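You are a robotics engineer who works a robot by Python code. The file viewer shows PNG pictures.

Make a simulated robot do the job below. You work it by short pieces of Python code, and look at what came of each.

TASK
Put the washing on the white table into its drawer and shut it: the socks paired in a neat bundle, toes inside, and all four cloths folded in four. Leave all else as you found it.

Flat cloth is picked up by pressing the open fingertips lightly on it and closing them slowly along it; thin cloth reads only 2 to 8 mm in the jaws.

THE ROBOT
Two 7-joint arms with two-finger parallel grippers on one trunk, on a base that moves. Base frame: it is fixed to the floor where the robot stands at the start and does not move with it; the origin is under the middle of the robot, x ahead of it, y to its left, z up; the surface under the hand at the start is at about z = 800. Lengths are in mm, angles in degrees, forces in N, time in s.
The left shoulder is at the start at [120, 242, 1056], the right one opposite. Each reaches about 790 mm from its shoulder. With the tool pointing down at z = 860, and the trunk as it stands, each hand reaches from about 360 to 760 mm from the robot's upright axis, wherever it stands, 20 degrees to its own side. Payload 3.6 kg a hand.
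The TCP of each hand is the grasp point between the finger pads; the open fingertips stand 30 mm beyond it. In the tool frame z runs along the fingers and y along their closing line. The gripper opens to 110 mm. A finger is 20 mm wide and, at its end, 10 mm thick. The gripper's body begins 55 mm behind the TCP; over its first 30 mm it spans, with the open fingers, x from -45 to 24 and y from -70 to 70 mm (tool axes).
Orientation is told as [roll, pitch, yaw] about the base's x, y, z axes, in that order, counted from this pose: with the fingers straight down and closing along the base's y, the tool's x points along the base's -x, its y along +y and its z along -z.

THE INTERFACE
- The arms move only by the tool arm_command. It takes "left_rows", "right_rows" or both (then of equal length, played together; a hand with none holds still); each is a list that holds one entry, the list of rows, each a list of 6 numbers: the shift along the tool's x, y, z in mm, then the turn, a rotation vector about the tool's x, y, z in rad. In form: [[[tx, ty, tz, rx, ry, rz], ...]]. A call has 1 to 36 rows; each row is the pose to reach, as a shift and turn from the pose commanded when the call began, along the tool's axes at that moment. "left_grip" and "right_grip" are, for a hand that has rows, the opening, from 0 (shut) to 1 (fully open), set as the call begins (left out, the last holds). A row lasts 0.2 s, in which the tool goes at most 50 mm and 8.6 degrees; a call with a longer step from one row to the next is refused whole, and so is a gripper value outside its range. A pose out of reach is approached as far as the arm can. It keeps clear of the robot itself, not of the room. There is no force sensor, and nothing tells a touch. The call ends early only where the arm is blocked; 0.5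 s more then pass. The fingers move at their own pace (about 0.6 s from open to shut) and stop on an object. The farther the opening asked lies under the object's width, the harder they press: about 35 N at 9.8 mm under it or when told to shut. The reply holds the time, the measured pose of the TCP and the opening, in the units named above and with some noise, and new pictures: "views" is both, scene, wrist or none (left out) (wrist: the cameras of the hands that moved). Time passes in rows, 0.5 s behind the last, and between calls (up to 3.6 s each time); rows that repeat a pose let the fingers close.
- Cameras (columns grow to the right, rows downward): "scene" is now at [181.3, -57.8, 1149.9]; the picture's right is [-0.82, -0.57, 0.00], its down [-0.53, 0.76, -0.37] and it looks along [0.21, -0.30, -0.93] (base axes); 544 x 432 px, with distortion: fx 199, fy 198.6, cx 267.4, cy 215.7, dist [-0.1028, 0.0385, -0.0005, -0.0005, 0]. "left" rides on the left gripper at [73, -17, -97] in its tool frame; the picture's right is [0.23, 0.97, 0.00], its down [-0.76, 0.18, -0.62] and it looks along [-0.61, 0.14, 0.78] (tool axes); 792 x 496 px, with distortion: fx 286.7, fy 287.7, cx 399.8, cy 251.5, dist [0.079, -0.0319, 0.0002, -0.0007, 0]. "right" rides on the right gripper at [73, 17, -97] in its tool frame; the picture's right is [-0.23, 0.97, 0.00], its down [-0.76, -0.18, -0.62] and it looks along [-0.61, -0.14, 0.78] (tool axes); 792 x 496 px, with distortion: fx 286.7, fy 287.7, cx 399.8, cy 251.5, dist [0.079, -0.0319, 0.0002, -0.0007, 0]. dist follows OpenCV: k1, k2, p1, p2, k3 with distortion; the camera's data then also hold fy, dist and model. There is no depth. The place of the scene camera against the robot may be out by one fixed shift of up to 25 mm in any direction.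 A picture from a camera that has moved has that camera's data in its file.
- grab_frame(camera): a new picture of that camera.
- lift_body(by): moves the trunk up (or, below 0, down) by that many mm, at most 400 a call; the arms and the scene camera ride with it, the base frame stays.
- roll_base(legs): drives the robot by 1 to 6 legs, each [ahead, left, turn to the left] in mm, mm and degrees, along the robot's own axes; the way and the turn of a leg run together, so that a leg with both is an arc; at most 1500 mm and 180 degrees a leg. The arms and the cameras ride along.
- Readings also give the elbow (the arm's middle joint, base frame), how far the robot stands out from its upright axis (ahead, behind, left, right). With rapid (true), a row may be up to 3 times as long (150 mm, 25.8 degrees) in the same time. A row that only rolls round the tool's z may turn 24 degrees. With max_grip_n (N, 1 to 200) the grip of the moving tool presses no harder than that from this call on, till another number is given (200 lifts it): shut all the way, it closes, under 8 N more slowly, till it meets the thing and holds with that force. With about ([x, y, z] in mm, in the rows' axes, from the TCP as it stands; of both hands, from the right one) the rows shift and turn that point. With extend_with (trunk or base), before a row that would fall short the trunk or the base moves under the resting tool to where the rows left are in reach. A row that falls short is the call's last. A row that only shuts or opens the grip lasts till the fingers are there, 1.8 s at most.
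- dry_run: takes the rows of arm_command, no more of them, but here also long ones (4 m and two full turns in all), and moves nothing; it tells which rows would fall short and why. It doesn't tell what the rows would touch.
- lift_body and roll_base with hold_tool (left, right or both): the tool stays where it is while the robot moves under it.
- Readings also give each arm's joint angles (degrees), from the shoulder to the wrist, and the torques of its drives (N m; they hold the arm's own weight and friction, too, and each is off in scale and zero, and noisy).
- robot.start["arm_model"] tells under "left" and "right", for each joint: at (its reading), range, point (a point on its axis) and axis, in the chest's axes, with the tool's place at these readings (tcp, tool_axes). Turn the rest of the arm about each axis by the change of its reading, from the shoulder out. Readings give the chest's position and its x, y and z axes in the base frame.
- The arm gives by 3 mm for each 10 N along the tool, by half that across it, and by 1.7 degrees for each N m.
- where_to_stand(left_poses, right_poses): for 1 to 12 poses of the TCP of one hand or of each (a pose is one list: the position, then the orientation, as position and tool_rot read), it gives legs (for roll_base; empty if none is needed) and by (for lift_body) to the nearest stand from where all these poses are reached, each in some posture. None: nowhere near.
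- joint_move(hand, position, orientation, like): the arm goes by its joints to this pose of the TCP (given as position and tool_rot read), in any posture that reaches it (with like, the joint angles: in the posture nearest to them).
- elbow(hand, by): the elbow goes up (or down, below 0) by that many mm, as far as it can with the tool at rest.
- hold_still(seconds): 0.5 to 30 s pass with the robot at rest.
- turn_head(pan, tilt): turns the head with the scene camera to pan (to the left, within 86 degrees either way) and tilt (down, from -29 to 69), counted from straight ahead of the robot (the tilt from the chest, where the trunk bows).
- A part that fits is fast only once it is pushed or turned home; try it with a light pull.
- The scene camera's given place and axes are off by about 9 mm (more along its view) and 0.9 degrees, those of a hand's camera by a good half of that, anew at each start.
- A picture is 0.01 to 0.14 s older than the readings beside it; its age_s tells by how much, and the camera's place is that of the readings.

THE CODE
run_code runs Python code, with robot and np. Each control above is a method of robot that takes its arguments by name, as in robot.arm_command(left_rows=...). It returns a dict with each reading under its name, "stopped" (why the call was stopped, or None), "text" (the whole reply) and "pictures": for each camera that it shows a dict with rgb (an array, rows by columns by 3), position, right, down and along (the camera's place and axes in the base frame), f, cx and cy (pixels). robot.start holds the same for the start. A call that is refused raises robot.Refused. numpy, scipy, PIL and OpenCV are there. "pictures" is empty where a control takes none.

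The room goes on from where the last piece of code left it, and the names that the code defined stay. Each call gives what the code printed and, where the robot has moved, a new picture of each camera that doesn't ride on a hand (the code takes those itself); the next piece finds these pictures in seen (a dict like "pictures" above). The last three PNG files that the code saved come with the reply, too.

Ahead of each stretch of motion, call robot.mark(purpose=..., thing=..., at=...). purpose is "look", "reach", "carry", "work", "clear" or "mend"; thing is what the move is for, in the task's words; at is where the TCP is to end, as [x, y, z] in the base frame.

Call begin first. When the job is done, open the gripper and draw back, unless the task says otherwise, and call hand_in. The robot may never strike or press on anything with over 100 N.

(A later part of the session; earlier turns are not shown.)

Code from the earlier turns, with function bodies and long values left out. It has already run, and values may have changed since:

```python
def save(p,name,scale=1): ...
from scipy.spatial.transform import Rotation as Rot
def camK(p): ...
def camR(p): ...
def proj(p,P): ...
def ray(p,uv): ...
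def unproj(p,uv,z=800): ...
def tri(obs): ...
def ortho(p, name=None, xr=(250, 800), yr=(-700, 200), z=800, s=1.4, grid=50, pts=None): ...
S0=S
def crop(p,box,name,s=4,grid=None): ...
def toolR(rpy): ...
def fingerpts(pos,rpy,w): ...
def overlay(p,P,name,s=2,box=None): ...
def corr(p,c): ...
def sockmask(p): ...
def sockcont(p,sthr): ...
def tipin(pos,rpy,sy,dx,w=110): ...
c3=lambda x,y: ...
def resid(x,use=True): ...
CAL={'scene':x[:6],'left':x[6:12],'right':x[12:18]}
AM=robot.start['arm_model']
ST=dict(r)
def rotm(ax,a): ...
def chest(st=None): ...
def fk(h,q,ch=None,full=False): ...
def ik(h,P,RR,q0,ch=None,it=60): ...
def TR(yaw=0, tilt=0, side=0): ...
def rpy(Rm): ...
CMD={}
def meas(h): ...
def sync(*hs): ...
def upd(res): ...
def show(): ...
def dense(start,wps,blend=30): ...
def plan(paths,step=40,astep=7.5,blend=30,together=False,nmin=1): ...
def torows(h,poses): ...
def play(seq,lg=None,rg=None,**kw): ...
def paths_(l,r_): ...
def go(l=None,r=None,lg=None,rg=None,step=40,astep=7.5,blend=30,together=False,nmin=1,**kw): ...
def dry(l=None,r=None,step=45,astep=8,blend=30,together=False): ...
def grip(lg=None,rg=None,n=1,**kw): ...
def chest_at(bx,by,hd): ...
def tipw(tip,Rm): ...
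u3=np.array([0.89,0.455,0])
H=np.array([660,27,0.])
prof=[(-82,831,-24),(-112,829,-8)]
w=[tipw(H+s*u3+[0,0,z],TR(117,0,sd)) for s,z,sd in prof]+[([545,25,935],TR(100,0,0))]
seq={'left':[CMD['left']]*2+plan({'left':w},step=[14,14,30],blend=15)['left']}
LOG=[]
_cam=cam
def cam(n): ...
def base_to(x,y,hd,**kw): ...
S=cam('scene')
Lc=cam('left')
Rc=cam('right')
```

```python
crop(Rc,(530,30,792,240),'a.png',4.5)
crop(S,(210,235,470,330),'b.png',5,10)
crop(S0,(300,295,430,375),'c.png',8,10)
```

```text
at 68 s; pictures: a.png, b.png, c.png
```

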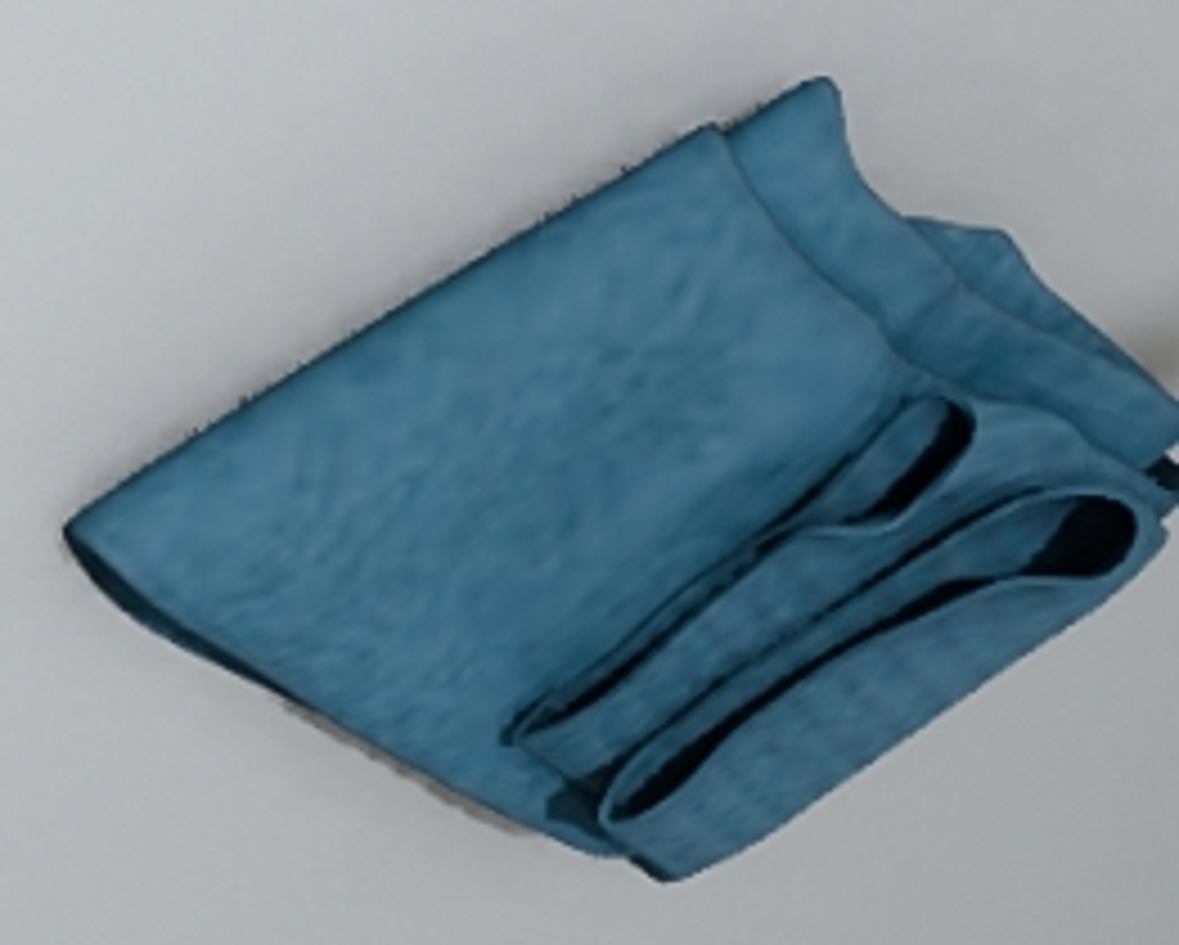

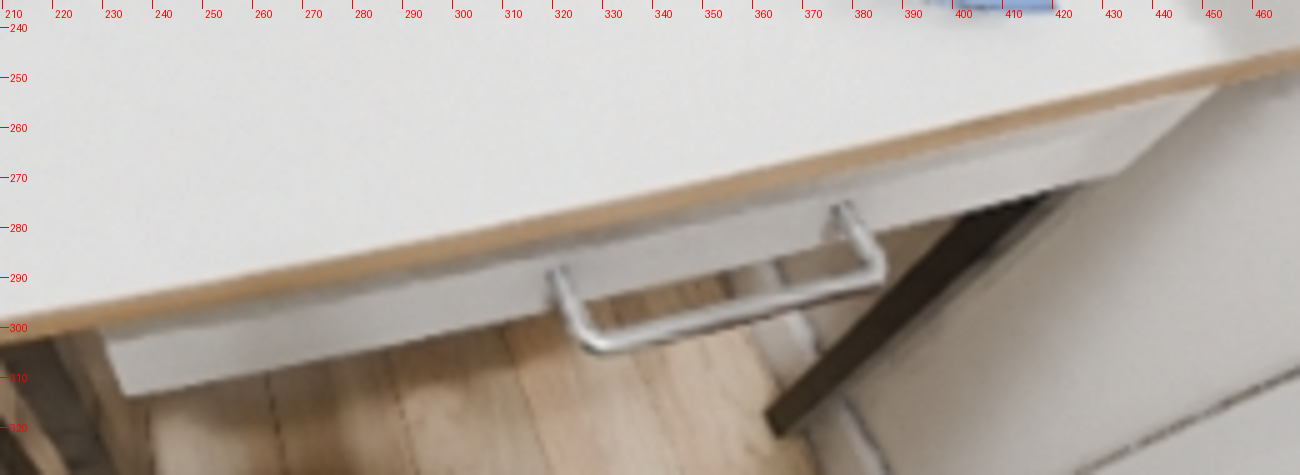

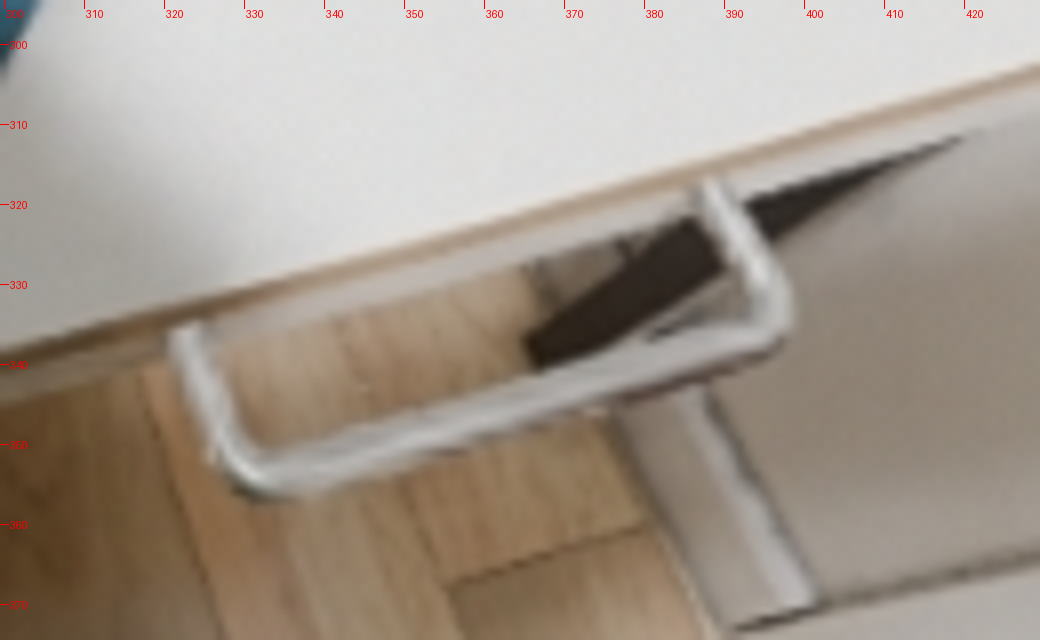

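```python
S0c=corr(S0,CAL['scene'])
b=lambda x,y:(210+x/5-.5,235+y/5-.5);c=lambda x,y:(300+x/8-.5,295+y/8-.5)
for n,pb,pc in(('left corner',b(593,348),c(250,485)),('right corner',b(880,270),c(785,325)),('left foot',b(558,272),c(185,332)),('right foot',b(841,208),c(707,185))):
    print(n,tri([(S,pb),(S0c,pc)]))
print('table edge',unproj(S,[b(0,318),b(650,186),b(1290,45)],800),unproj(S0c,[c(0,352),c(1030,65)],800))
def onplane(p,uv,P0,n):
    v=ray(p,uv);o=np.array(p['position']);t=((np.array(P0)-o)@n)/(v@n);return o+v*t[:,None]
nrm=np.array([np.cos(np.radians(1.5)),np.sin(np.radians(1.5)),0])
for x0 in(308,315,322):
    print(x0,onplane(S,[b(124,396),b(1117,174),b(100,337),b(1222,86),b(558,272),b(841,208),b(650,207)],[x0,-225,0],nrm))
# trunk: silhouette rays in the left camera
for uv in((787/1.3,420/1.3),(805/1.3,350/1.3),(870/1.3,300/1.3),(912/1.3,345/1.3),(950/1.3,272/1.3)):
    print(uv,onplane(Lc,[uv],[0,27,0],np.array([0,1.,0])),onplane(Lc,[uv],[0,0,0],np.array([1.,0,0])))
```

```text
left corner (array([ 282.7, -156.3,  699.4]), [0.5479534792566979, 0.5479534792567501])
right corner (array([ 286.2, -304.3,  712.6]), [0.5502099195350043, 0.5502099195351019])
left foot (array([ 318.2, -149.8,  708.8]), [0.6884013929515133, 0.6884013929516449])
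right foot (array([ 323.6, -308.4,  704.8]), [0.8484841832027586, 0.8484841832027239])
table edge [[ 300.5   95.6  800. ]
 [ 310.4 -168.4  800. ]
 [ 319.3 -507.4  800. ]] [[ 305.7  -86.4  800. ]
 [ 313.4 -343.   800. ]]
308 [[ 300.5   62.7  696.5]
 [ 314.6 -478.4  695.5]
 [ 300.5   62.6  768.1]
 [ 314.7 -480.7  779.2]
 [ 305.7 -138.2  740.6]
 [ 309.5 -283.7  739.8]
 [ 306.6 -169.8  788.6]]
315 [[ 307.4   65.   676.6]
 [ 322.2 -498.9  675.6]
 [ 307.4   64.9  751.2]
 [ 322.2 -501.3  762.8]
 [ 312.9 -144.4  722.5]
 [ 316.9 -295.9  721.7]
 [ 313.8 -177.3  772.6]]
322 [[ 314.3   67.2  656.7]
 [ 329.7 -519.4  655.6]
 [ 314.3   67.2  734.3]
 [ 329.8 -521.9  746.4]
 [ 320.  -150.5  704.5]
 [ 324.2 -308.2  703.6]
 [ 320.9 -184.8  756.6]]
(605.3846153846154, 323.07692307692304) [[ 705.5   27.  1156.9]] [[  0.  159.6 736.5]]
(619.2307692307692, 269.2307692307692) [[1202.9   27.  1557.2]] [[  0.   97.  666.9]]
(669.2307692307692, 230.76923076923077) [[114.6  27.  740. ]] [[  0.   13.9 651.6]]
(701.5384615384615, 265.38461538461536) [[ 49.9  27.  754.5]] [[  0.   22.2 723.4]]
(730.7692307692307, 209.23076923076923) [[311.2  27.  899. ]] [[  0.  -49.2 672. ]]
at 68 s; pictures: none, as the robot has not moved
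```

```python
ortho(Lc,'a.png',xr=(-1500,400),yr=(-900,1200),z=0,s=0.5,grid=200)
ortho(Rc,'b.png',xr=(-1500,400),yr=(-900,1200),z=0,s=0.5,grid=200)
def chest_at(bx,by,hd):
    Z=Rot.from_euler('z',hd,degrees=True).as_matrix()
    return np.array([bx,by,0])+Z@np.array([105,2,1061.5]),Z@np.array(robot.start['chest axes']).T
qr=ST['right_joint angles']
for bx,by in((-105,27),(-200,27),(-280,27),(-200,150)):
    ch=chest_at(bx,by,0);print('base',bx,by)
    for yw,sg in((-88.5,1),):
        q=np.array(qr)
        for D,th,dz in((40,30,150),(0,52,0),(70,52,0),(140,45,0),(215,35,0)):
            Rm=TR(yw,0,sg*th);P=np.array([283-D,-230,706+dz])-12*Rm[:,2]
            q,e=ik('right',P,Rm,q,ch,150);print('  ',D,th,q.round(),round(e,1),fk('right',q,ch,True)[2][3].round())
```

```text
base -105 27
   40 30 [  42.   58.  -18.  144. -164.  140.  -87.] 87.5 [ 119. -472.  912.]
   0 52 [ -22.  -23.   21.  140. -164.   62. -151.] 17.9 [-139. -100.  810.]
   70 52 [ -37.  -23.   17.  144. -156.   51. -150.] 10.2 [-199.  -99.  862.]
   140 45 [ -52.  -23.   18.  144. -139.   43. -159.] 25.9 [-243.  -99.  925.]
   215 35 [ -66.  -23.   20.  144. -129.   42. -167.] 34.8 [-266. -100.  990.]
base -200 27
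   40 30 [  61.   66.  -45.  144. -162.  115.  -64.] 16.7 [  42. -488.  965.]
   0 52 [  -3.  -23.   25.  127. -164.   63. -156.] 41.3 [-146. -102.  771.]
   70 52 [ -16.  -23.   22.  137. -164.   63. -152.] 24.8 [-211. -101.  796.]
   140 45 [ -29.  -23.   21.  144. -164.   65. -151.] 24.7 [-264. -100.  832.]
   215 35 [ -41.  -23.   19.  144. -164.   60. -149.] 47.9 [-306.  -99.  875.]
base -280 27
   40 30 [  99.   65.  -87.  132. -150.   92.  -49.] 0.0 [  -1. -484. 1038.]
   0 52 [   7.   32.   -7.  115. -164.   52.  -91.] 59.7 [-172. -374.  788.]
   70 52 [  -7.  -11.   14.  126. -164.   56. -138.] 53.7 [-253. -161.  763.]
   140 45 [ -20.  -11.   14.  137. -164.   63. -138.] 62.4 [-315. -157.  791.]
   215 35 [ -31.   -2.   15.  144. -164.   69. -129.] 59.9 [-366. -211.  824.]
base -200 150
   40 30 [ 102.   98.  -92.  140. -137.   75.  -65.] 0.0 [ -91. -403. 1056.]
   0 52 [  -7.   23.   18.  123. -164.   61. -111.] 4.0 [-162. -218.  783.]
   70 52 [ -21.   19.   24.  132. -160.   56. -112.] 0.2 [-233. -200.  808.]
   140 45 [ -34.   18.   29.  139. -158.   58. -112.] 0.2 [-287. -198.  851.]
   215 35 [ -48.   17.   35.  144. -152.   60. -115.] 5.2 [-332. -196.  909.]
at 68 s; pictures: a.png, b.png
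```

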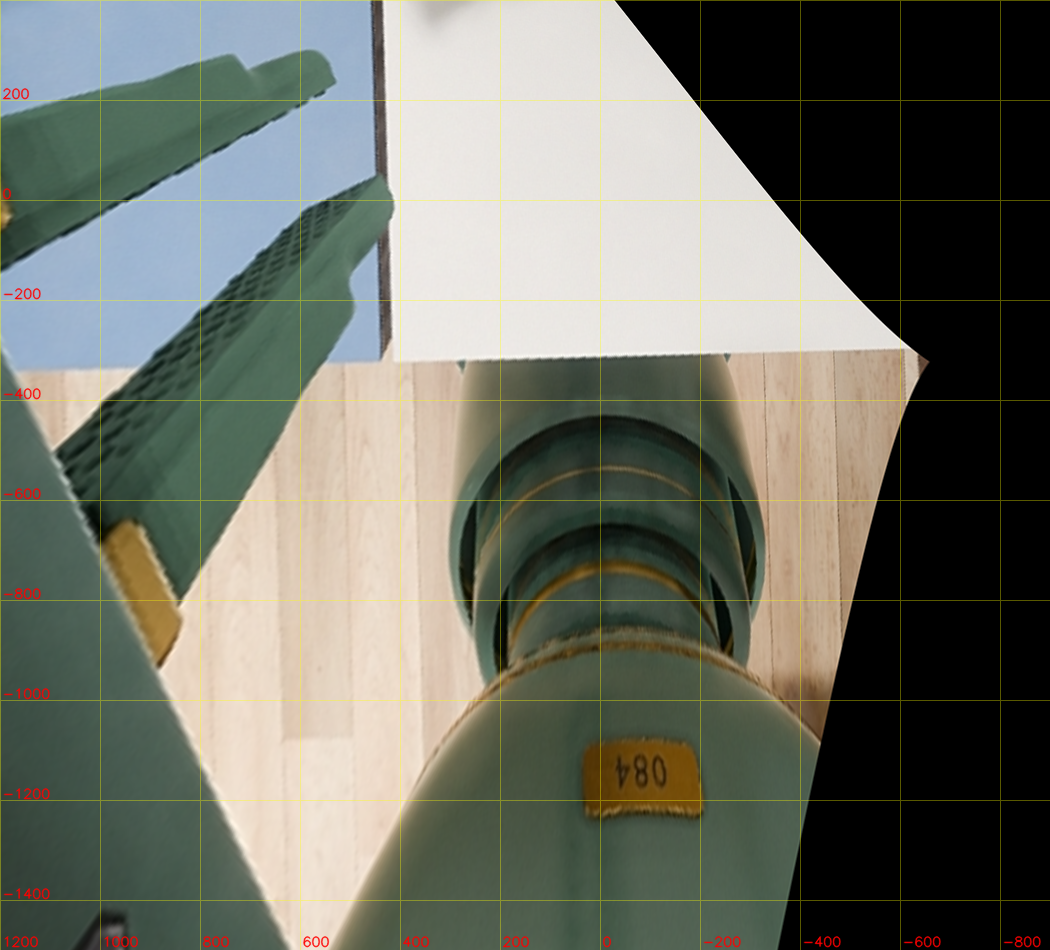

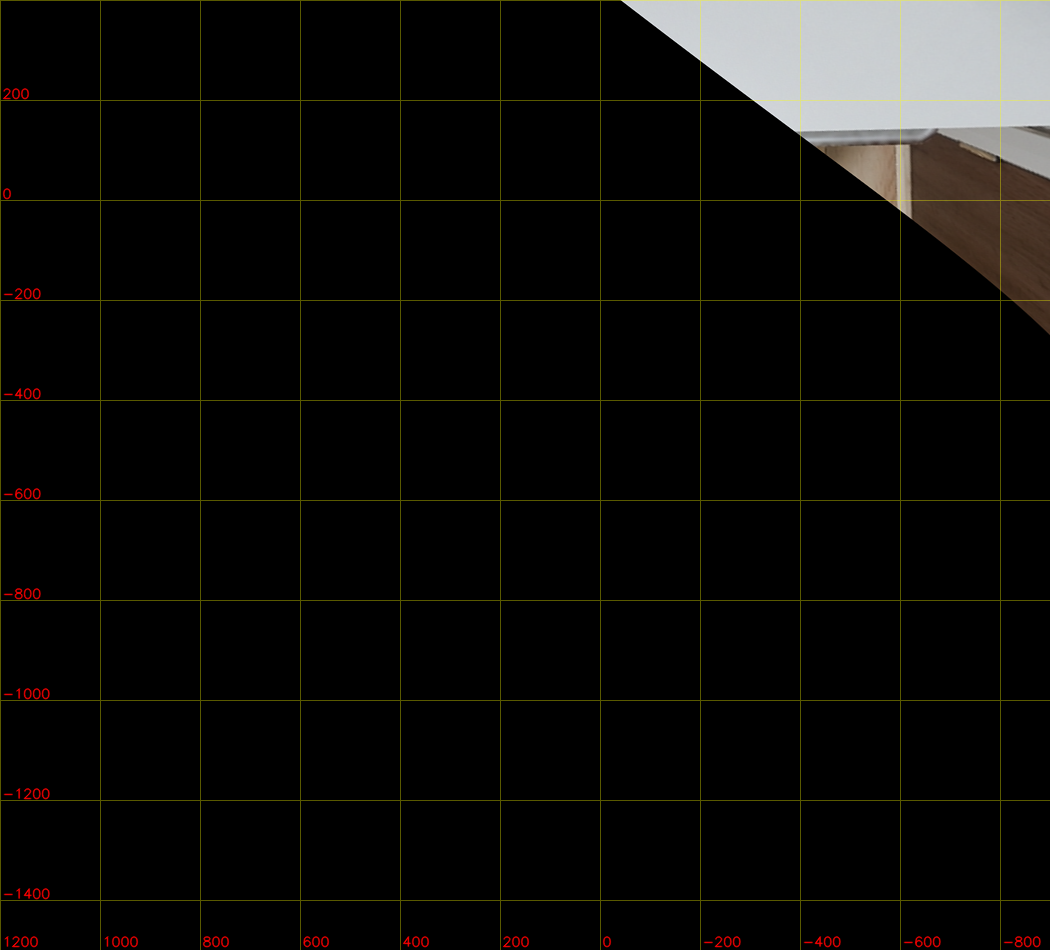

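```python
def ik2(h,P,RR,q0,ch=None,it=120):
    # IK that also keeps the joints off their limits
    q=np.array(q0,float);rg=np.array(AM[h]['range']);mid=rg.mean(1);hw=(rg[:,1]-rg[:,0])/2
    for k in range(it):
        p,Rq,pts,axs=fk(h,q,ch,True)
        e=np.r_[np.array(P)-p,200*Rot.from_matrix(RR@Rq.T).as_rotvec()]
        J=np.r_[np.cross(axs,p-pts).T,200*axs.T]
        Jp=J.T@np.linalg.inv(J@J.T+50*np.eye(6));dq=np.degrees(Jp@e)
        z=(q-mid)/hw;gq=-np.sign(z)*np.abs(z)**9*12;gq[3]=0
        if k<it-8:dq+=(np.eye(7)-Jp@J)@gq
        dq*=min(1,10/(np.abs(dq).max()+1e-9));q=np.clip(q+dq,rg[:,0],rg[:,1])
    return q,np.linalg.norm(e)
for bx,by,up in((-105,27,0),(-105,27,100),(-230,27,0),(-230,100,0),(-320,27,0)):
    ch=chest_at(bx,by,0) if not up else (np.array([bx,by,1062.+up]),np.eye(3));print('base',bx,by,up)
    q=np.array(qr)
    for D,th,dz in((40,30,150),(0,48,0),(70,45,0),(140,35,0),(215,20,0)):
        Rm=TR(-88.5,0,th);P=np.array([283-D,-230,706+dz])-12*Rm[:,2]
        q,e=ik2('right',P,Rm,q,ch);print('  ',D,th,q.round(),round(e,1),fk('right',q,ch,True)[2][3].round())
```

```text
base -105 27 0
   40 30 [  84.  100.  -80.  144. -158.   92.  -40.] 212.2 [  -1. -525. 1070.]
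   0 48 [ 124.  -23. -147.  144. -164.   98.   98.] 207.5 [ 294.  -76. 1119.]
   70 45 [ 116.  -23. -147.  144. -164.  108.  101.] 208.9 [ 300.  -76. 1078.]
   140 35 [ 109.  -23. -147.  144. -164.  111.  103.] 217.8 [ 300.  -76. 1047.]
   215 20 [ 105.  -23. -147.  144. -164.  107.  106.] 235.9 [ 299.  -76. 1023.]
base -105 27 100
   40 30 [  89.   66. -122.  140. -164.   79.  -22.] 32.4 [  66. -488. 1144.]
   0 48 [  91.   14. -147.  121. -164.   80.   50.] 172.4 [ 221. -277. 1143.]
   70 45 [  96.  -23. -147.  140. -164.   88.   89.] 268.0 [ 196.  -78. 1169.]
   140 35 [  93.  -23. -147.  144. -164.   88.   91.] 238.9 [ 196.  -78. 1153.]
   215 20 [  81.   31. -147.  142. -164.   86.   29.] 127.6 [ 183. -361. 1094.]
base -230 27 0
   40 30 [ 118.   70. -109.  142. -149.   87.  -38.] 0.0 [  28. -495. 1074.]
   0 48 [ 118.   41. -147.  133. -164.   78.   20.] 143.1 [ 141. -404. 1082.]
   70 45 [ 120.   35. -147.  144. -164.   89.   25.] 137.2 [ 156. -378. 1096.]
   140 35 [ 117.   43. -147.  144. -164.   90.   19.] 117.1 [ 132. -415. 1075.]
   215 20 [ 109.   62. -147.  144. -164.   88.   -2.] 124.3 [  54. -481. 1038.]
base -230 100 0
   40 30 [ 101.   85.  -90.  139. -143.   82.  -56.] 0.0 [ -51. -448. 1051.]
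   0 48 [  61.   75.  -84.  128. -164.   60.  -20.] 128.6 [ -29. -433.  980.]
   70 45 [  48.   83.  -78.  140. -164.   66.  -20.] 158.6 [ -66. -445. 1001.]
   140 35 [  42.   89.  -78.  144. -164.   67.  -21.] 134.5 [ -86. -451. 1028.]
   215 20 [  47.   95.  -87.  144. -164.   67.  -27.] 88.6 [-104. -453. 1055.]
base -320 27 0
   40 30 [ 118.   60. -109.  123. -140.   78.  -43.] 0.0 [ -17. -468. 1084.]
   0 48 [ 106.   47. -132.  112. -164.   61.    5.] 103.4 [  32. -426. 1035.]
   70 45 [ 112.   49. -142.  127. -164.   71.    8.] 133.0 [  24. -435. 1056.]
   140 35 [ 105.   60. -132.  136. -164.   75.   -9.] 97.4 [ -21. -471. 1032.]
   215 20 [  96.   67. -122.  142. -164.   80.  -23.] 33.3 [ -56. -490. 1015.]
at 68 s; pictures: none, as the robot has not moved
```

```python
rng=np.random.default_rng(0)
def bodyclear(h,q,ch):
    _,_,pts,_=fk(h,q,ch,True);el=pts[3];wr=pts[5]
    cp,cR=ch;m=1e9
    for t in np.linspace(0,1,5):
        c=cR.T@(el*(1-t)+wr*t-cp)
        m=min(m,np.hypot(c[0]-20,c[1]*0.85) if -450<c[2]<60 else 999)
    return m
def search(h,poses,ch,N=40):
    rg=np.array(AM[h]['range']);out=[]
    for n in range(N):
        q=rng.uniform(rg[:,0]*0.8,rg[:,1]*0.8);q[3]=100;q[1]=rng.uniform(0,70);q[0]=rng.uniform(-30,120);qs=[];ok=True
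        for P,Rm in poses:
            q,e=ik2(h,P,Rm,q,ch,60 if not qs else 25)
            if e>1.5:ok=False;break
            qs.append(q)
        if ok:
            qs=np.array(qs);mg=np.minimum(qs-rg[:,0],rg[:,1]-qs).min();bc=min(bodyclear(h,q,ch) for q in qs)
            out.append((mg,bc,qs))
    return out
for bx,by,up in((-105,27,100),(-105,27,200),(-230,27,0),(-230,100,0),(-330,27,0)):
    ch=chest_at(bx,by,0) if not up else (np.array([bx,by,1062.+up]),np.eye(3));print('base',bx,by,up)
    poses=[]
    for D,th in((0,50),(70,50),(140,50),(215,50)):
        Rm=TR(-88.5,0,th);poses.append((np.array([283-D,-230,706])-12*Rm[:,2],Rm))
    o=[x for x in search('right',poses,ch,24) if x[1]>150];o.sort(key=lambda x:-x[0])
    for mg,bc,qs in o[:3]:print('  ',round(mg),round(bc),qs[0].round(),qs[-1].round(),fk('right',qs[0],ch,True)[2][3].round(),fk('right',qs[-1],ch,True)[2][3].round())
```

```text
base -105 27 100
   18 222 [ 40.  55. -98. 110. 141.  67.  -3.] [  8.  62. -99. 126. 101.  90.  -4.] [  41. -453. 1004.] [ -68. -477.  992.]
   18 222 [  41.   55. -100.  110.  141.   67.   -2.] [   8.   62. -100.  126.  101.   90.   -3.] [  44. -453. 1006.] [ -66. -477.  992.]
   18 222 [  43.   55. -102.  110.  141.   68.   -2.] [   9.   62. -100.  126.  101.   90.   -3.] [  48. -452. 1008.] [ -65. -477.  992.]
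base -105 27 200
   40 222 [  37.   43. -106.   86.  -15.  -60. -132.] [  10.   50. -103.  101.  -30.  -84. -120.] [  58. -405. 1059.] [ -55. -435. 1042.]
   31 222 [  35.   43. -103.   86.  133.   59.   14.] [  5.  50. -97. 101. 101.  80.  11.] [  51. -406. 1055.] [ -69. -437. 1042.]
   30 222 [  8.  40. -61.  86. 134.  44.  -8.] [-20.  48. -63. 101.  99.  61.   7.] [ -36. -395. 1011.] [-151. -427. 1042.]
base -230 27 0
base -230 100 0
base -330 27 0
   2 224 [ 22.   0.   4. 108.  25. -75. 106.] [-21.   5.   3. 142.  23. -64. 108.] [-147. -216.  748.] [-373. -240.  792.]
   2 224 [ 22.   1.   4. 108.  25. -75. 106.] [-21.   5.   3. 142.  23. -64. 108.] [-147. -217.  748.] [-373. -241.  792.]
   2 225 [ 22.   1.   3. 108.  25. -75. 106.] [-21.   5.   3. 142.  23. -64. 108.] [-147. -220.  748.] [-373. -241.  792.]
at 68 s; pictures: none, as the robot has not moved
```

```python
for bx,by,up in((-105,27,20),(-105,27,100),(-105,27,170),(-250,27,0)):
    ch=chest_at(bx,by,0) if not up else (np.array([bx,by,1062.+up]),np.eye(3))
    for yw,t0 in((-178.5,-15),(1.5,28)):
        print('base',bx,by,up,'yaw',yw)
        q=np.array(qr)
        for D,th,dz in((0,t0,120),(0,t0,0),(70,t0*0.4,0),(140,0,0),(215,0,0)):
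            Rm=TR(yw,th);P,_=tipw([303-D,-260,692+dz],Rm)
            q,e=ik2('right',P,Rm,q,ch,80);print('  ',D,th,q.round(),round(e,1),fk('right',q,ch,True)[2][3].round())
```

```text
base -105 27 20 yaw -178.5
   0 -15 [  88.   65.  -99.  123. -135.   87.   34.] 0.0 [  70. -486. 1072.]
   0 -15 [  78.   59. -110.  113. -143.   68.   46.] 0.0 [  91. -469. 1034.]
   70 -6.0 [  76.   64. -109.  121. -140.   76.   43.] 0.0 [  70. -482. 1033.]
   140 0 [  72.   69. -108.  131. -143.   81.   44.] 0.0 [  43. -495. 1030.]
   215 0 [  62.   76. -107.  143. -156.   84.   50.] 0.0 [  -0. -511. 1026.]
base -105 27 20 yaw 1.5
   0 28 [  95.   70. -113.  132. -149.   76. -130.] 0.0 [  49. -498. 1083.]
   0 28 [  73.   63. -111.  120. -164.   64. -118.] 6.0 [  69. -481. 1024.]
   70 11.200000000000001 [  78.   65. -114.  125. -147.   72. -130.] 0.0 [  64. -486. 1039.]
   140 0 [  76.   68. -113.  131. -142.   79. -135.] 0.0 [  48. -494. 1037.]
   215 0 [  65.   76. -111.  143. -156.   83. -129.] 0.0 [   3. -511. 1029.]
base -105 27 100 yaw -178.5
   0 -15 [  79.   62. -104.  117. -141.   75.   41.] 0.0 [  81. -477. 1124.]
   0 -15 [  68.   53. -111.  102. -147.   58.   52.] 0.0 [ 104. -448. 1074.]
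   70 -6.0 [  66.   57. -111.  110. -144.   65.   49.] 0.0 [  85. -463. 1076.]
   140 0 [  62.   62. -111.  119. -147.   70.   49.] 0.0 [  61. -477. 1074.]
   215 0 [  52.   68. -110.  130. -162.   73.   56.] 0.0 [  20. -494. 1068.]
base -105 27 100 yaw 1.5
   0 28 [  80.   66. -112.  125. -161.   68. -122.] 0.0 [  63. -488. 1125.]
   0 28 [  62.   57. -111.  108. -164.   56. -109.] 38.0 [  82. -460. 1063.]
   70 11.200000000000001 [  67.   59. -114.  114. -153.   62. -123.] 0.0 [  80. -467. 1079.]
   140 0 [  66.   61. -115.  119. -146.   68. -129.] 0.0 [  67. -476. 1079.]
   215 0 [  55.   68. -113.  130. -161.   72. -123.] 0.0 [  24. -493. 1071.]
base -105 27 170 yaw -178.5
   0 -15 [  72.   58. -107.  110. -145.   66.   47.] 0.0 [  92. -463. 1164.]
   0 -15 [  59.   47. -111.   89. -148.   49.   56.] 0.0 [ 111. -422. 1104.]
   70 -6.0 [  58.   51. -112.   98. -145.   55.   52.] 0.0 [  95. -439. 1108.]
   140 0 [  55.   55. -112.  106. -148.   60.   53.] 0.0 [  73. -454. 1107.]
   215 0 [  45.   61. -110.  116. -163.   64.   61.] 0.0 [  32. -473. 1100.]
base -105 27 170 yaw 1.5
   0 28 [  69.   61. -111.  116. -164.   61. -115.] 19.4 [  75. -474. 1160.]
   0 28 [  52.   50. -107.   95. -164.   49. -104.] 55.7 [  84. -435. 1088.]
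   70 11.200000000000001 [  57.   52. -113.  101. -155.   53. -119.] 0.0 [  88. -444. 1108.]
   140 0 [  57.   54. -115.  106. -148.   59. -125.] 0.0 [  79. -452. 1111.]
   215 0 [  46.   60. -112.  116. -163.   63. -118.] 0.0 [  36. -472. 1102.]
base -250 27 0 yaw -178.5
   0 -15 [ 107.   61.  -97.  114. -131.   89.   27.] 0.0 [  50. -472. 1055.]
   0 -15 [  98.   56. -108.  107. -135.   70.   39.] 0.0 [  66. -457. 1019.]
   70 -6.0 [  97.   61. -107.  116. -133.   78.   36.] 0.0 [  45. -472. 1019.]
   140 0 [  94.   67. -106.  126. -135.   84.   37.] 0.0 [  18. -488. 1016.]
   215 0 [  87.   75. -106.  140. -146.   86.   44.] 0.0 [ -26. -506. 1013.]
base -250 27 0 yaw 1.5
   0 28 [ 117.   65. -113.  124. -140.   74. -135.] 0.0 [  27. -485. 1074.]
   0 28 [  98.   60. -113.  115. -155.   62. -122.] 0.0 [  47. -471. 1018.]
   70 11.200000000000001 [ 102.   62. -114.  120. -138.   72. -135.] 0.0 [  41. -476. 1030.]
   140 0 [ 100.   66. -114.  126. -133.   81. -140.] 0.0 [  24. -486. 1028.]
   215 0 [  92.   74. -111.  140. -145.   85. -135.] 0.0 [ -22. -506. 1018.]
at 68 s; pictures: none, as the robot has not moved
```

```python
robot.mark(purpose="reach", thing="drawer handle", at=[295,-255,722])
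res=upd(robot.lift_body(by=45));sync();show();print(ST['chest axes'],ST['trunk travel left (down, up)'])
Rh=TR(-178.5,-15);print(Rh[:,2],Rh[:,0])
w=[([330,-240,960],TR(-110,0)),tipw([268,-250,830],Rh)]
dry(r=w)
```

```text
l [435.5 126.7 977.9] [  0.3  -0.3 115.6] w 21.9 d [0. 0. 0.] q [ 121.   23. -103.   90. -105.  102.  -33.] el [ 281.  372. 1189.]
r [ 420.6 -182.  1004.7] [ -0.4   0.1 -24.5] w 59.2 d [0. 0. 0.] q [ 123.   44. -101.  100. -111.  111. -136.] el [ 235. -402. 1183.]
t 69.2 base [-105.3, 27.8, 0.4] chest [-19.2, 31.8, 1108.7] out [611.0, 325.0, 407.0, 506.0]
[[0.9737, 0.007, -0.2275], [-0.0072, 1.0, 0.0001], [0.2275, 0.0015, 0.9738]] [-220.0, 543.0]
[ 0.3  0.  -1. ] [1.  0.  0.3]
21 rows: right hand would fall short: row 19, 20, 21 (row 19: joint 4 at its end (1 is at the shoulder); short by 8.0 mm and 4.0 degrees; the last pose is in reach with the trunk moved by 50.0 mm; with extend_with the robot looks for a place from which the rows are in reach)
at 69 s; pictures: scene
```

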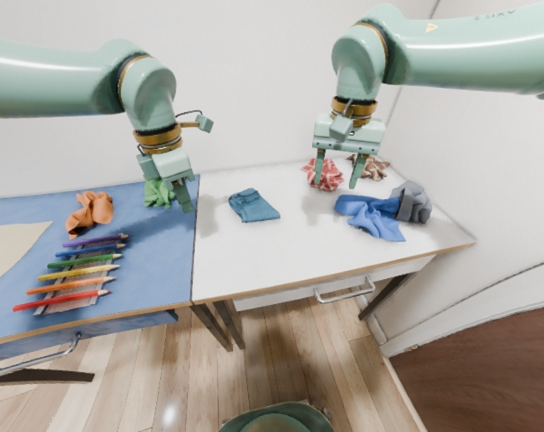

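```python
def chest_at(bx,by,hd,z=1062):
    bow=max(0,16.4-(z-1062)*0.0705)
    Z=Rot.from_euler('z',hd,degrees=True).as_matrix()
    return np.array([bx,by,0])+Z@np.array([378*np.sin(np.radians(bow)),3,z]),Z@Rot.from_euler('y',bow,degrees=True).as_matrix()
qr=ST['right_joint angles']
for bx,by,z in((-105,27,1170),(-105,27,1230),(-105,27,1290),(-230,27,1109)):
    ch=chest_at(bx,by,0.4,z);print('base',bx,by,z)
    q=np.array(qr)
    for D,th,dz in((30,-15,130),(0,-15,0),(70,-6,0),(140,0,0),(215,5,0)):
        Rm=TR(-178.5,th);P,_=tipw([303-D,-265,692+dz],Rm)
        q,e=ik2('right',P,Rm,q,ch,80);print('  ',D,th,q.round(),round(e,1),fk('right',q,ch,True)[2][3].round())
```

```text
base -105 27 1170
   30 -15 [  82.   75. -103.  136. -152.   79.   46.] 0.0 [  80. -503. 1129.]
   0 -15 [  70.   61. -109.  112. -158.   61.   57.] 0.0 [ 126. -468. 1073.]
   70 -6 [  68.   64. -110.  120. -155.   66.   54.] 0.0 [ 108. -479. 1077.]
   140 0 [  62.   68. -109.  127. -158.   70.   54.] 0.0 [  82. -490. 1075.]
   215 5 [  52.   72. -107.  133. -164.   73.   56.] 1.7 [  52. -499. 1072.]
base -105 27 1230
   30 -15 [  73.   67. -107.  123. -154.   70.   51.] 0.0 [  83. -486. 1167.]
   0 -15 [  61.   52. -109.   96. -155.   51.   58.] 0.0 [ 121. -438. 1101.]
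   70 -6 [  60.   55. -111.  104. -151.   57.   55.] 0.0 [ 106. -452. 1107.]
   140 0 [  55.   59. -111.  111. -154.   61.   55.] 0.0 [  83. -465. 1105.]
   215 5 [  48.   63. -109.  118. -160.   64.   57.] 0.0 [  54. -476. 1101.]
base -105 27 1290
   30 -15 [  64.   59. -108.  109. -153.   60.   54.] 0.0 [  82. -463. 1200.]
   0 -15 [  52.   41. -109.   76. -147.   40.   56.] 0.0 [ 111. -396. 1126.]
   70 -6 [  51.   46. -110.   85. -144.   47.   52.] 0.0 [  97. -414. 1132.]
   140 0 [  48.   50. -111.   94. -147.   52.   54.] 0.0 [  76. -431. 1132.]
   215 5 [  42.   54. -111.  101. -153.   55.   57.] 0.0 [  50. -446. 1129.]
base -230 27 1109
   30 -15 [ 100.   66. -100.  120. -135.   84.   33.] 0.0 [  32. -482. 1091.]
   0 -15 [  89.   55. -109.  102. -137.   63.   42.] 0.0 [  71. -449. 1045.]
   70 -6 [  87.   60. -108.  111. -136.   71.   39.] 0.0 [  50. -465. 1047.]
   140 0 [  84.   65. -108.  120. -138.   77.   40.] 0.0 [  23. -481. 1045.]
   215 5 [  78.   71. -107.  130. -143.   81.   42.] 0.0 [  -8. -495. 1042.]
at 69 s; pictures: none, as the robot has not moved
```

```python
res=upd(robot.lift_body(by=130,hold_tool='both'));sync();show();print(ST['chest axes'])
w=[([335,-240,960],TR(-110,0)),tipw([268,-255,830],Rh)]
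t=dry(r=w,astep=8.2)
if 'every row' in t:
    go(r=w,rg=44,astep=8.2);show()
    S=cam('scene');Rc=cam('right');save(Rc,'r.png',1.6);crop(S,(210,255,470,370),'b.png',5,10)
```

```text
l [435.4 126.7 977.9] [  0.2  -0.3 115.6] w 21.9 d [0. 0. 0.] q [ 100.   18. -109.   77. -108.   88.  -34.] el [ 262.  346. 1244.]
r [ 420.5 -183.1 1003. ] [ -0.4   0.1 -24.5] w 59.2 d [0. 0. 0.] q [ 102.   39. -106.   90. -114.   94. -133.] el [ 222. -385. 1254.]
t 71.8 base [-105.5, 27.8, 0.4] chest [-62.7, 29.8, 1236.0] out [611.0, 325.0, 385.0, 488.0]
[[0.9942, 0.0071, -0.1074], [-0.0071, 1.0, 0.0001], [0.1074, 0.0007, 0.9942]]
20 rows: every row is in reach
l [435.3 127.6 980. ] [  0.2  -0.3 115.8] w 21.9 d [-0.1  0.9  2.1] q [ 100.   18. -109.   77. -108.   88.  -33.] el [ 259.  342. 1245.]
r [ 261.2 -254.7  860.5] [  -0.1   15.4 -178.4] w 43.9 d [1.  0.5 1.5] q [  60.   68.  -91.  128. -160.   77.   48.] el [  75. -490. 1150.]
t 76.1 base [-105.4, 27.8, 0.4] chest [-63.0, 29.8, 1236.0] out [610.0, 325.0, 385.0, 585.0]
at 76 s; pictures: scene, r.png, b.png
```

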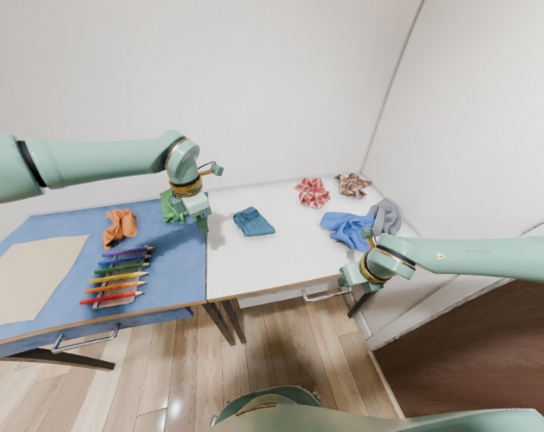

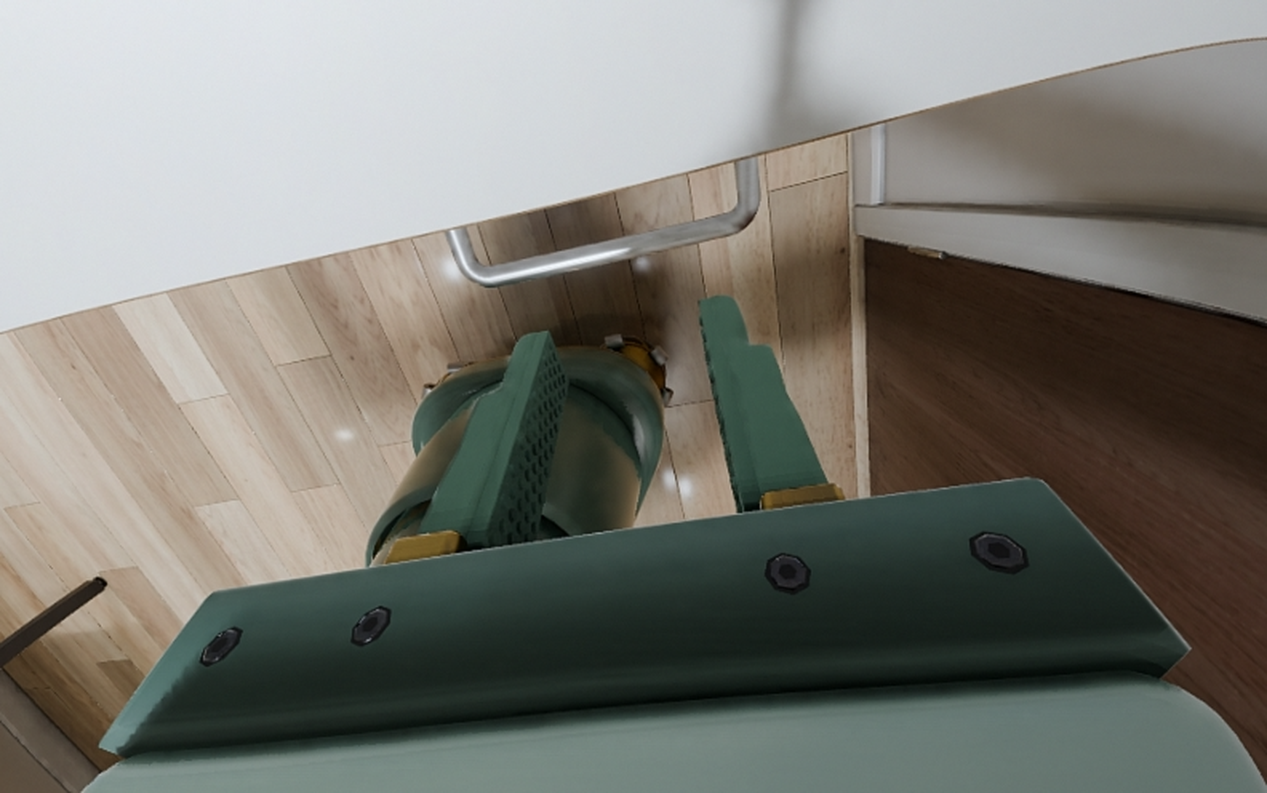

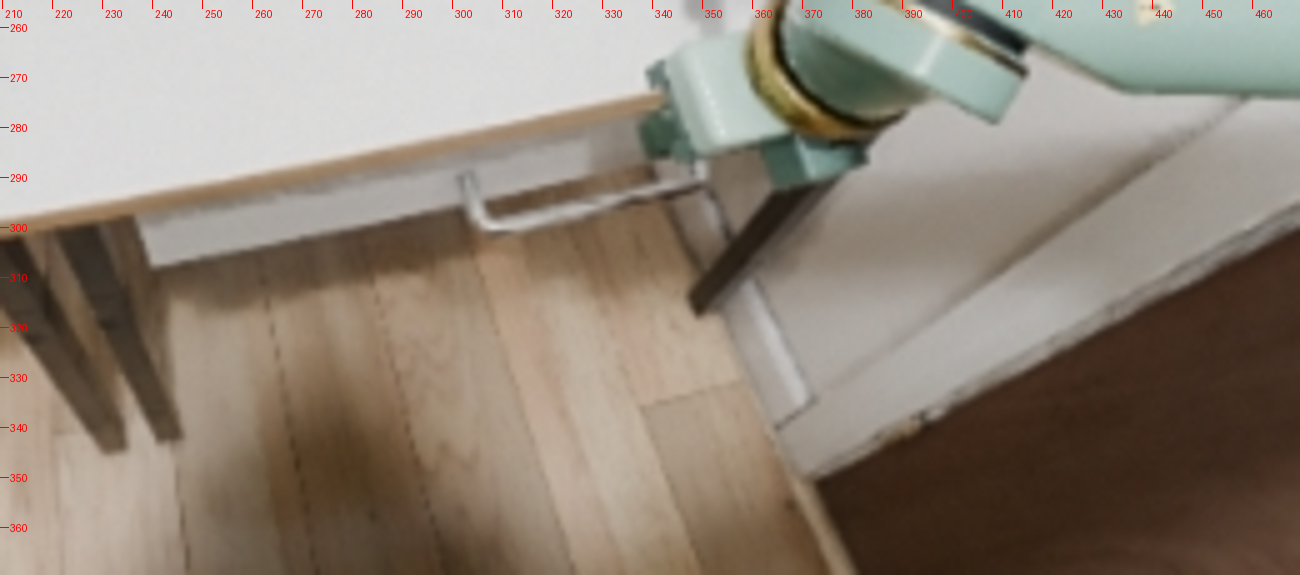

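```python
S1=[p for p in LOG if p['name']=='scene'][0]
k=lambda x,y:(x/1.6-.5,y/1.6-.5)
print(tri([(Rc,k(478,273)),(S1,b(590,346)),(S0c,c(245,480))]))
print(tri([(Rc,k(744,218)),(S1,b(880,270)),(S0c,c(780,322))]))
for z in(706,716,726):print(z,unproj(Rc,[k(520,271),k(615,251),k(700,232),k(457,232),k(747,162)],z).ravel())
print('table edge',unproj(Rc,[k(300,264),k(600,194),k(850,130)],799.4).ravel())
print('bar thickness',np.linalg.norm(np.diff(unproj(Rc,[k(613,240),k(617,261)],712),axis=0)))
```

```text
(array([ 286.3, -156.5,  694.8]), [2.819032432776823, 0.7775711621134233, 2.1363325157045865])
(array([ 289. , -308. ,  705.4]), [1.8375249991532365, 0.612908743123351, 1.272421889105813])
706 [ 286.7 -183.9  706.   287.5 -238.2  706.   288.4 -284.3  706.   311.7 -156.4  706.   315.3 -310.9  706. ]
716 [ 287.4 -187.4  716.   288.2 -239.6  716.   289.1 -283.9  716.   311.4 -160.9  716.   314.9 -309.4  716. ]
726 [ 288.1 -190.8  726.   288.9 -240.9  726.   289.7 -283.4  726.   311.2 -165.3  726.   314.5 -307.9  726. ]
table edge [ 308.8 -138.8  799.4  312.  -249.5  799.4  313.8 -327.7  799.4]
bar thickness 10.514533643192653
at 76 s; pictures: none, as the robot has not moved
```

```python
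w=[tipw([283,-245,792],Rh),tipw([306,-245,714],Rh),tipw([307,-245,687],Rh)]
t=dry(r=w,step=[25,20,10],blend=8)
go(r=w,step=[25,20,10],blend=8);show();print(ST['right_joint torques'])
Rc=cam('right');save(Rc,'r.png',1.3);S=cam('scene');crop(S,(260,230,420,330),'b.png',7,10)
```

```text
10 rows: every row is in reach
l [435.4 127.6 980. ] [  0.2  -0.3 115.8] w 21.9 d [0.  0.9 2.1] q [ 100.   18. -109.   77. -108.   88.  -33.] el [ 259.  342. 1245.]
r [ 299.3 -244.5  717.9] [  -0.1   15.3 -178.4] w 43.9 d [0.1 0.7 1.9] q [  49.   51.  -92.   96. -161.   58.   51.] el [ 108. -434. 1072.]
t 78.4 base [-105.4, 27.8, 0.4] chest [-63.0, 29.8, 1236.4] out [610.0, 325.0, 385.0, 532.0]
[10.03, 4.47, 4.74, 2.9, -0.33, -0.15, 0.07]
at 78 s; pictures: scene, r.png, b.png
```

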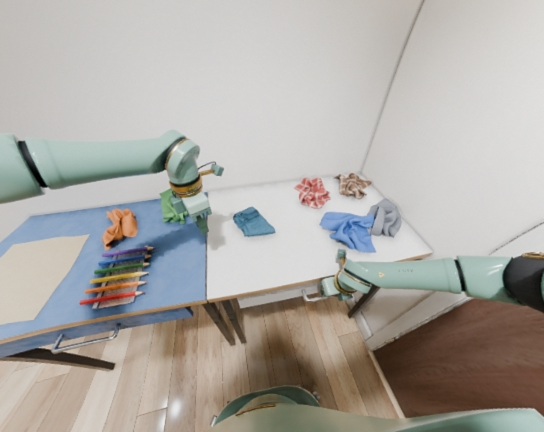

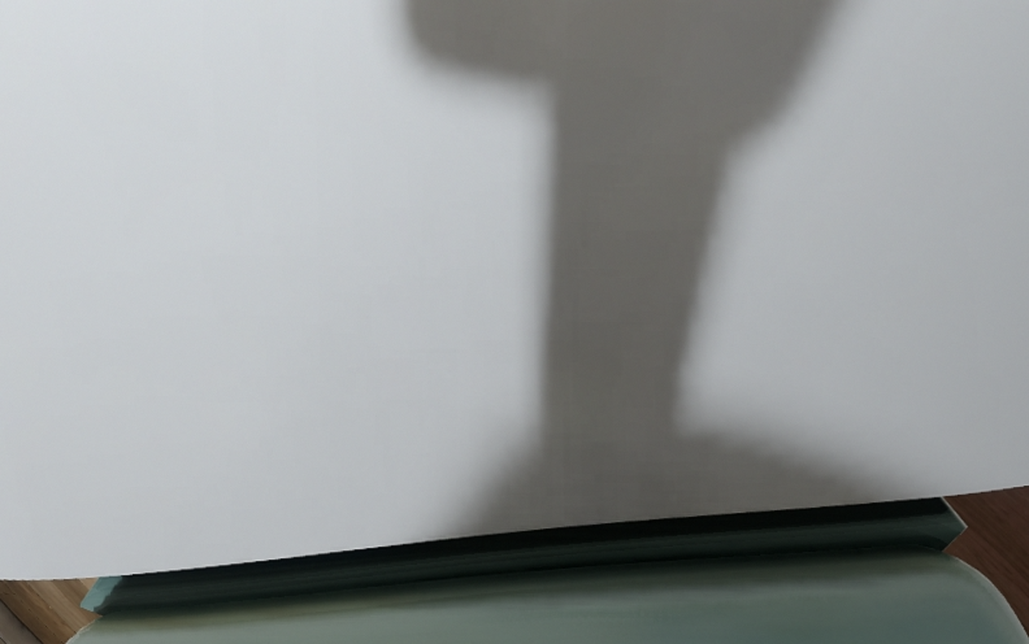

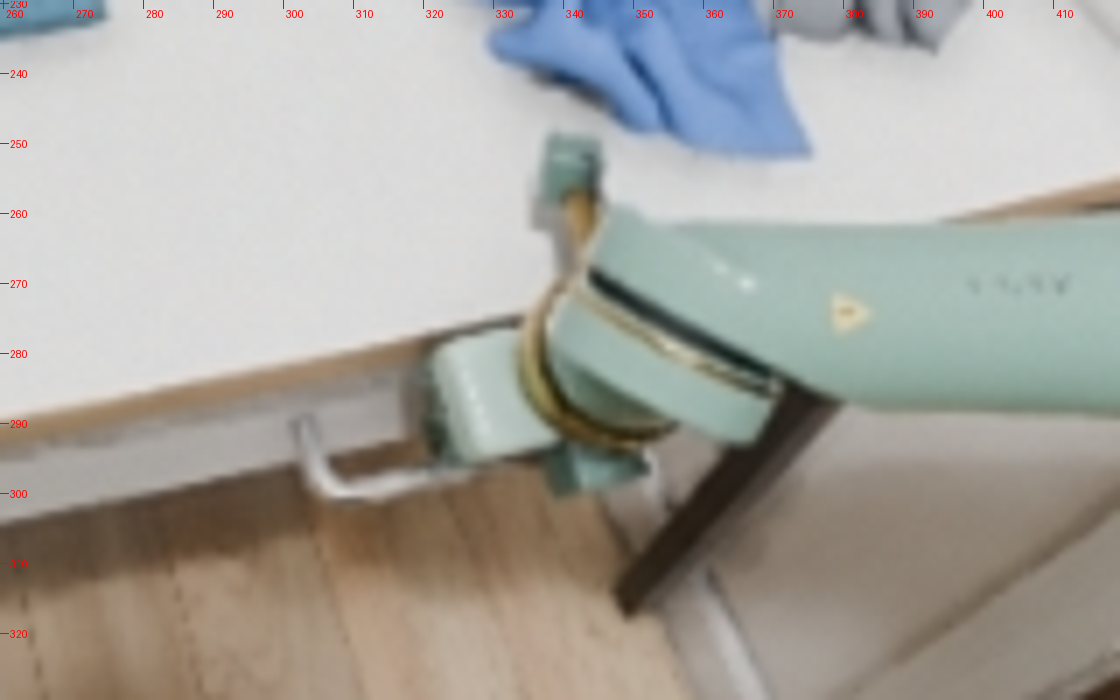

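```python
robot.mark(purpose="work", thing="drawer", at=[88,-251,718])
dd=np.array([np.cos(np.radians(1.55)),np.sin(np.radians(1.55)),0]);P0=np.array([307,-245,687.])
dry(r=[tipw(P0-70*dd,TR(-178.5,-10)),tipw(P0-140*dd+[0,0,1],TR(-178.5,-6)),tipw(P0-218*dd+[0,0,2],TR(-178.5,-3))],step=20)
go(r=[tipw(P0-70*dd,TR(-178.5,-10))],step=18);show();print(ST['right_joint torques'])
Rc=cam('right');save(Rc,'r.png',1.3);S=cam('scene');crop(S,(220,230,440,350),'b.png',5,10)
```

```text
12 rows: right hand would fall short: row 6, 7, 8, 9, 10, 11, 12 (row 6: joint 5 at its end (1 is at the shoulder); short by 17.0 mm and 1.0 degrees; another posture of the arm reaches the last pose; with extend_with the robot looks for a place from which the rows are in reach)
l [435.5 128.4 979.9] [  0.2  -0.3 115.8] w 21.9 d [0.1 1.7 2. ] q [ 100.   18. -109.   77. -108.   88.  -33.] el [ 262.  346. 1245.]
r [ 235.  -246.3  719.3] [  -0.2   10.8 -178.3] w 44.0 d [3.2 0.7 2.8] q [  48.   56.  -97.  106. -164.   61.   56.] el [  90. -453. 1084.]
t 79.8 base [-105.5, 27.8, 0.4] chest [-62.5, 29.9, 1236.4] out [611.0, 325.0, 385.0, 551.0]
[5.14, 5.79, 1.07, 3.43, 1.08, 0.97, 0.11]
at 80 s; pictures: scene, r.png, b.png
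```

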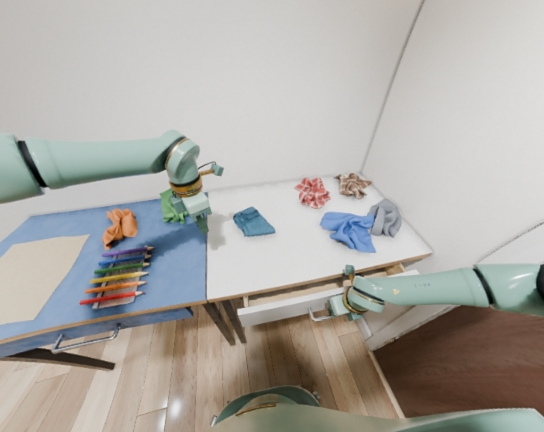

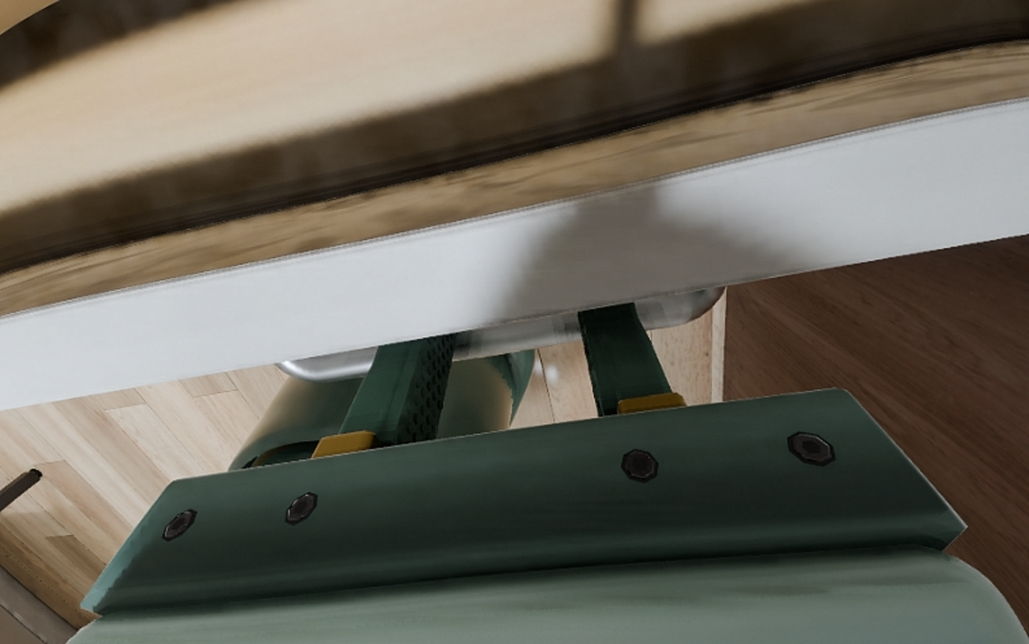

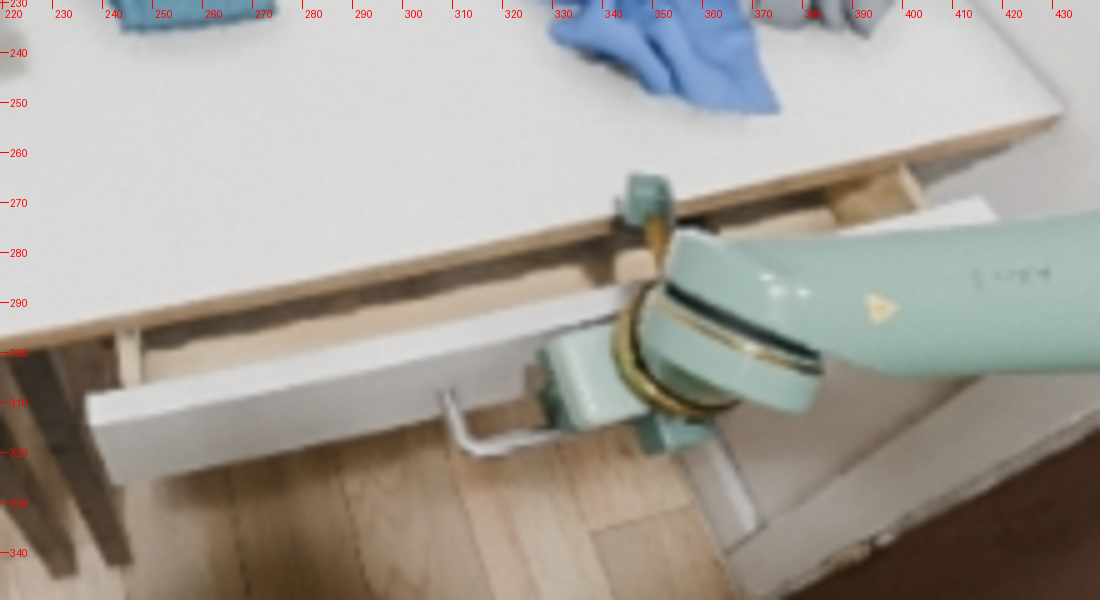

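```python
res=upd(robot.elbow(hand='right',by=45));show()
w=[tipw(P0-140*dd+[0,0,1],TR(-178.5,-6)),tipw(P0-218*dd+[0,0,2],TR(-178.5,-3))]
t=dry(r=w,step=20)
if 'every row' in t:
    go(r=w,step=20);show()
    Rc=cam('right');save(Rc,'r.png',1.3);S=cam('scene');crop(S,(200,230,470,432),'b.png',4.5,10)
```

```text
l [435.5 128.4 980. ] [  0.2  -0.3 115.8] w 21.9 d [0.1 1.7 2.1] q [ 100.   18. -109.   77. -108.   88.  -33.] el [ 261.  345. 1245.]
r [ 234.6 -246.5  719.1] [  -0.1   10.6 -178.3] w 44.1 d [2.8 0.5 2.6] q [  71.   50. -128.  106. -162.   51.   78.] el [ 154. -432. 1126.]
t 80.9 base [-105.4, 27.8, 0.4] chest [-62.4, 30.0, 1236.5] out [611.0, 325.0, 385.0, 542.0]
9 rows: right hand would fall short: row 2, 3, 4, 5, 6, 7, 8, 9 (row 2: joint 5 at its end (1 is at the shoulder); short by 3.0 mm and 0.0 degrees; another posture of the arm reaches the last pose; with extend_with the robot looks for a place from which the rows are in reach)
at 81 s; pictures: scene
```

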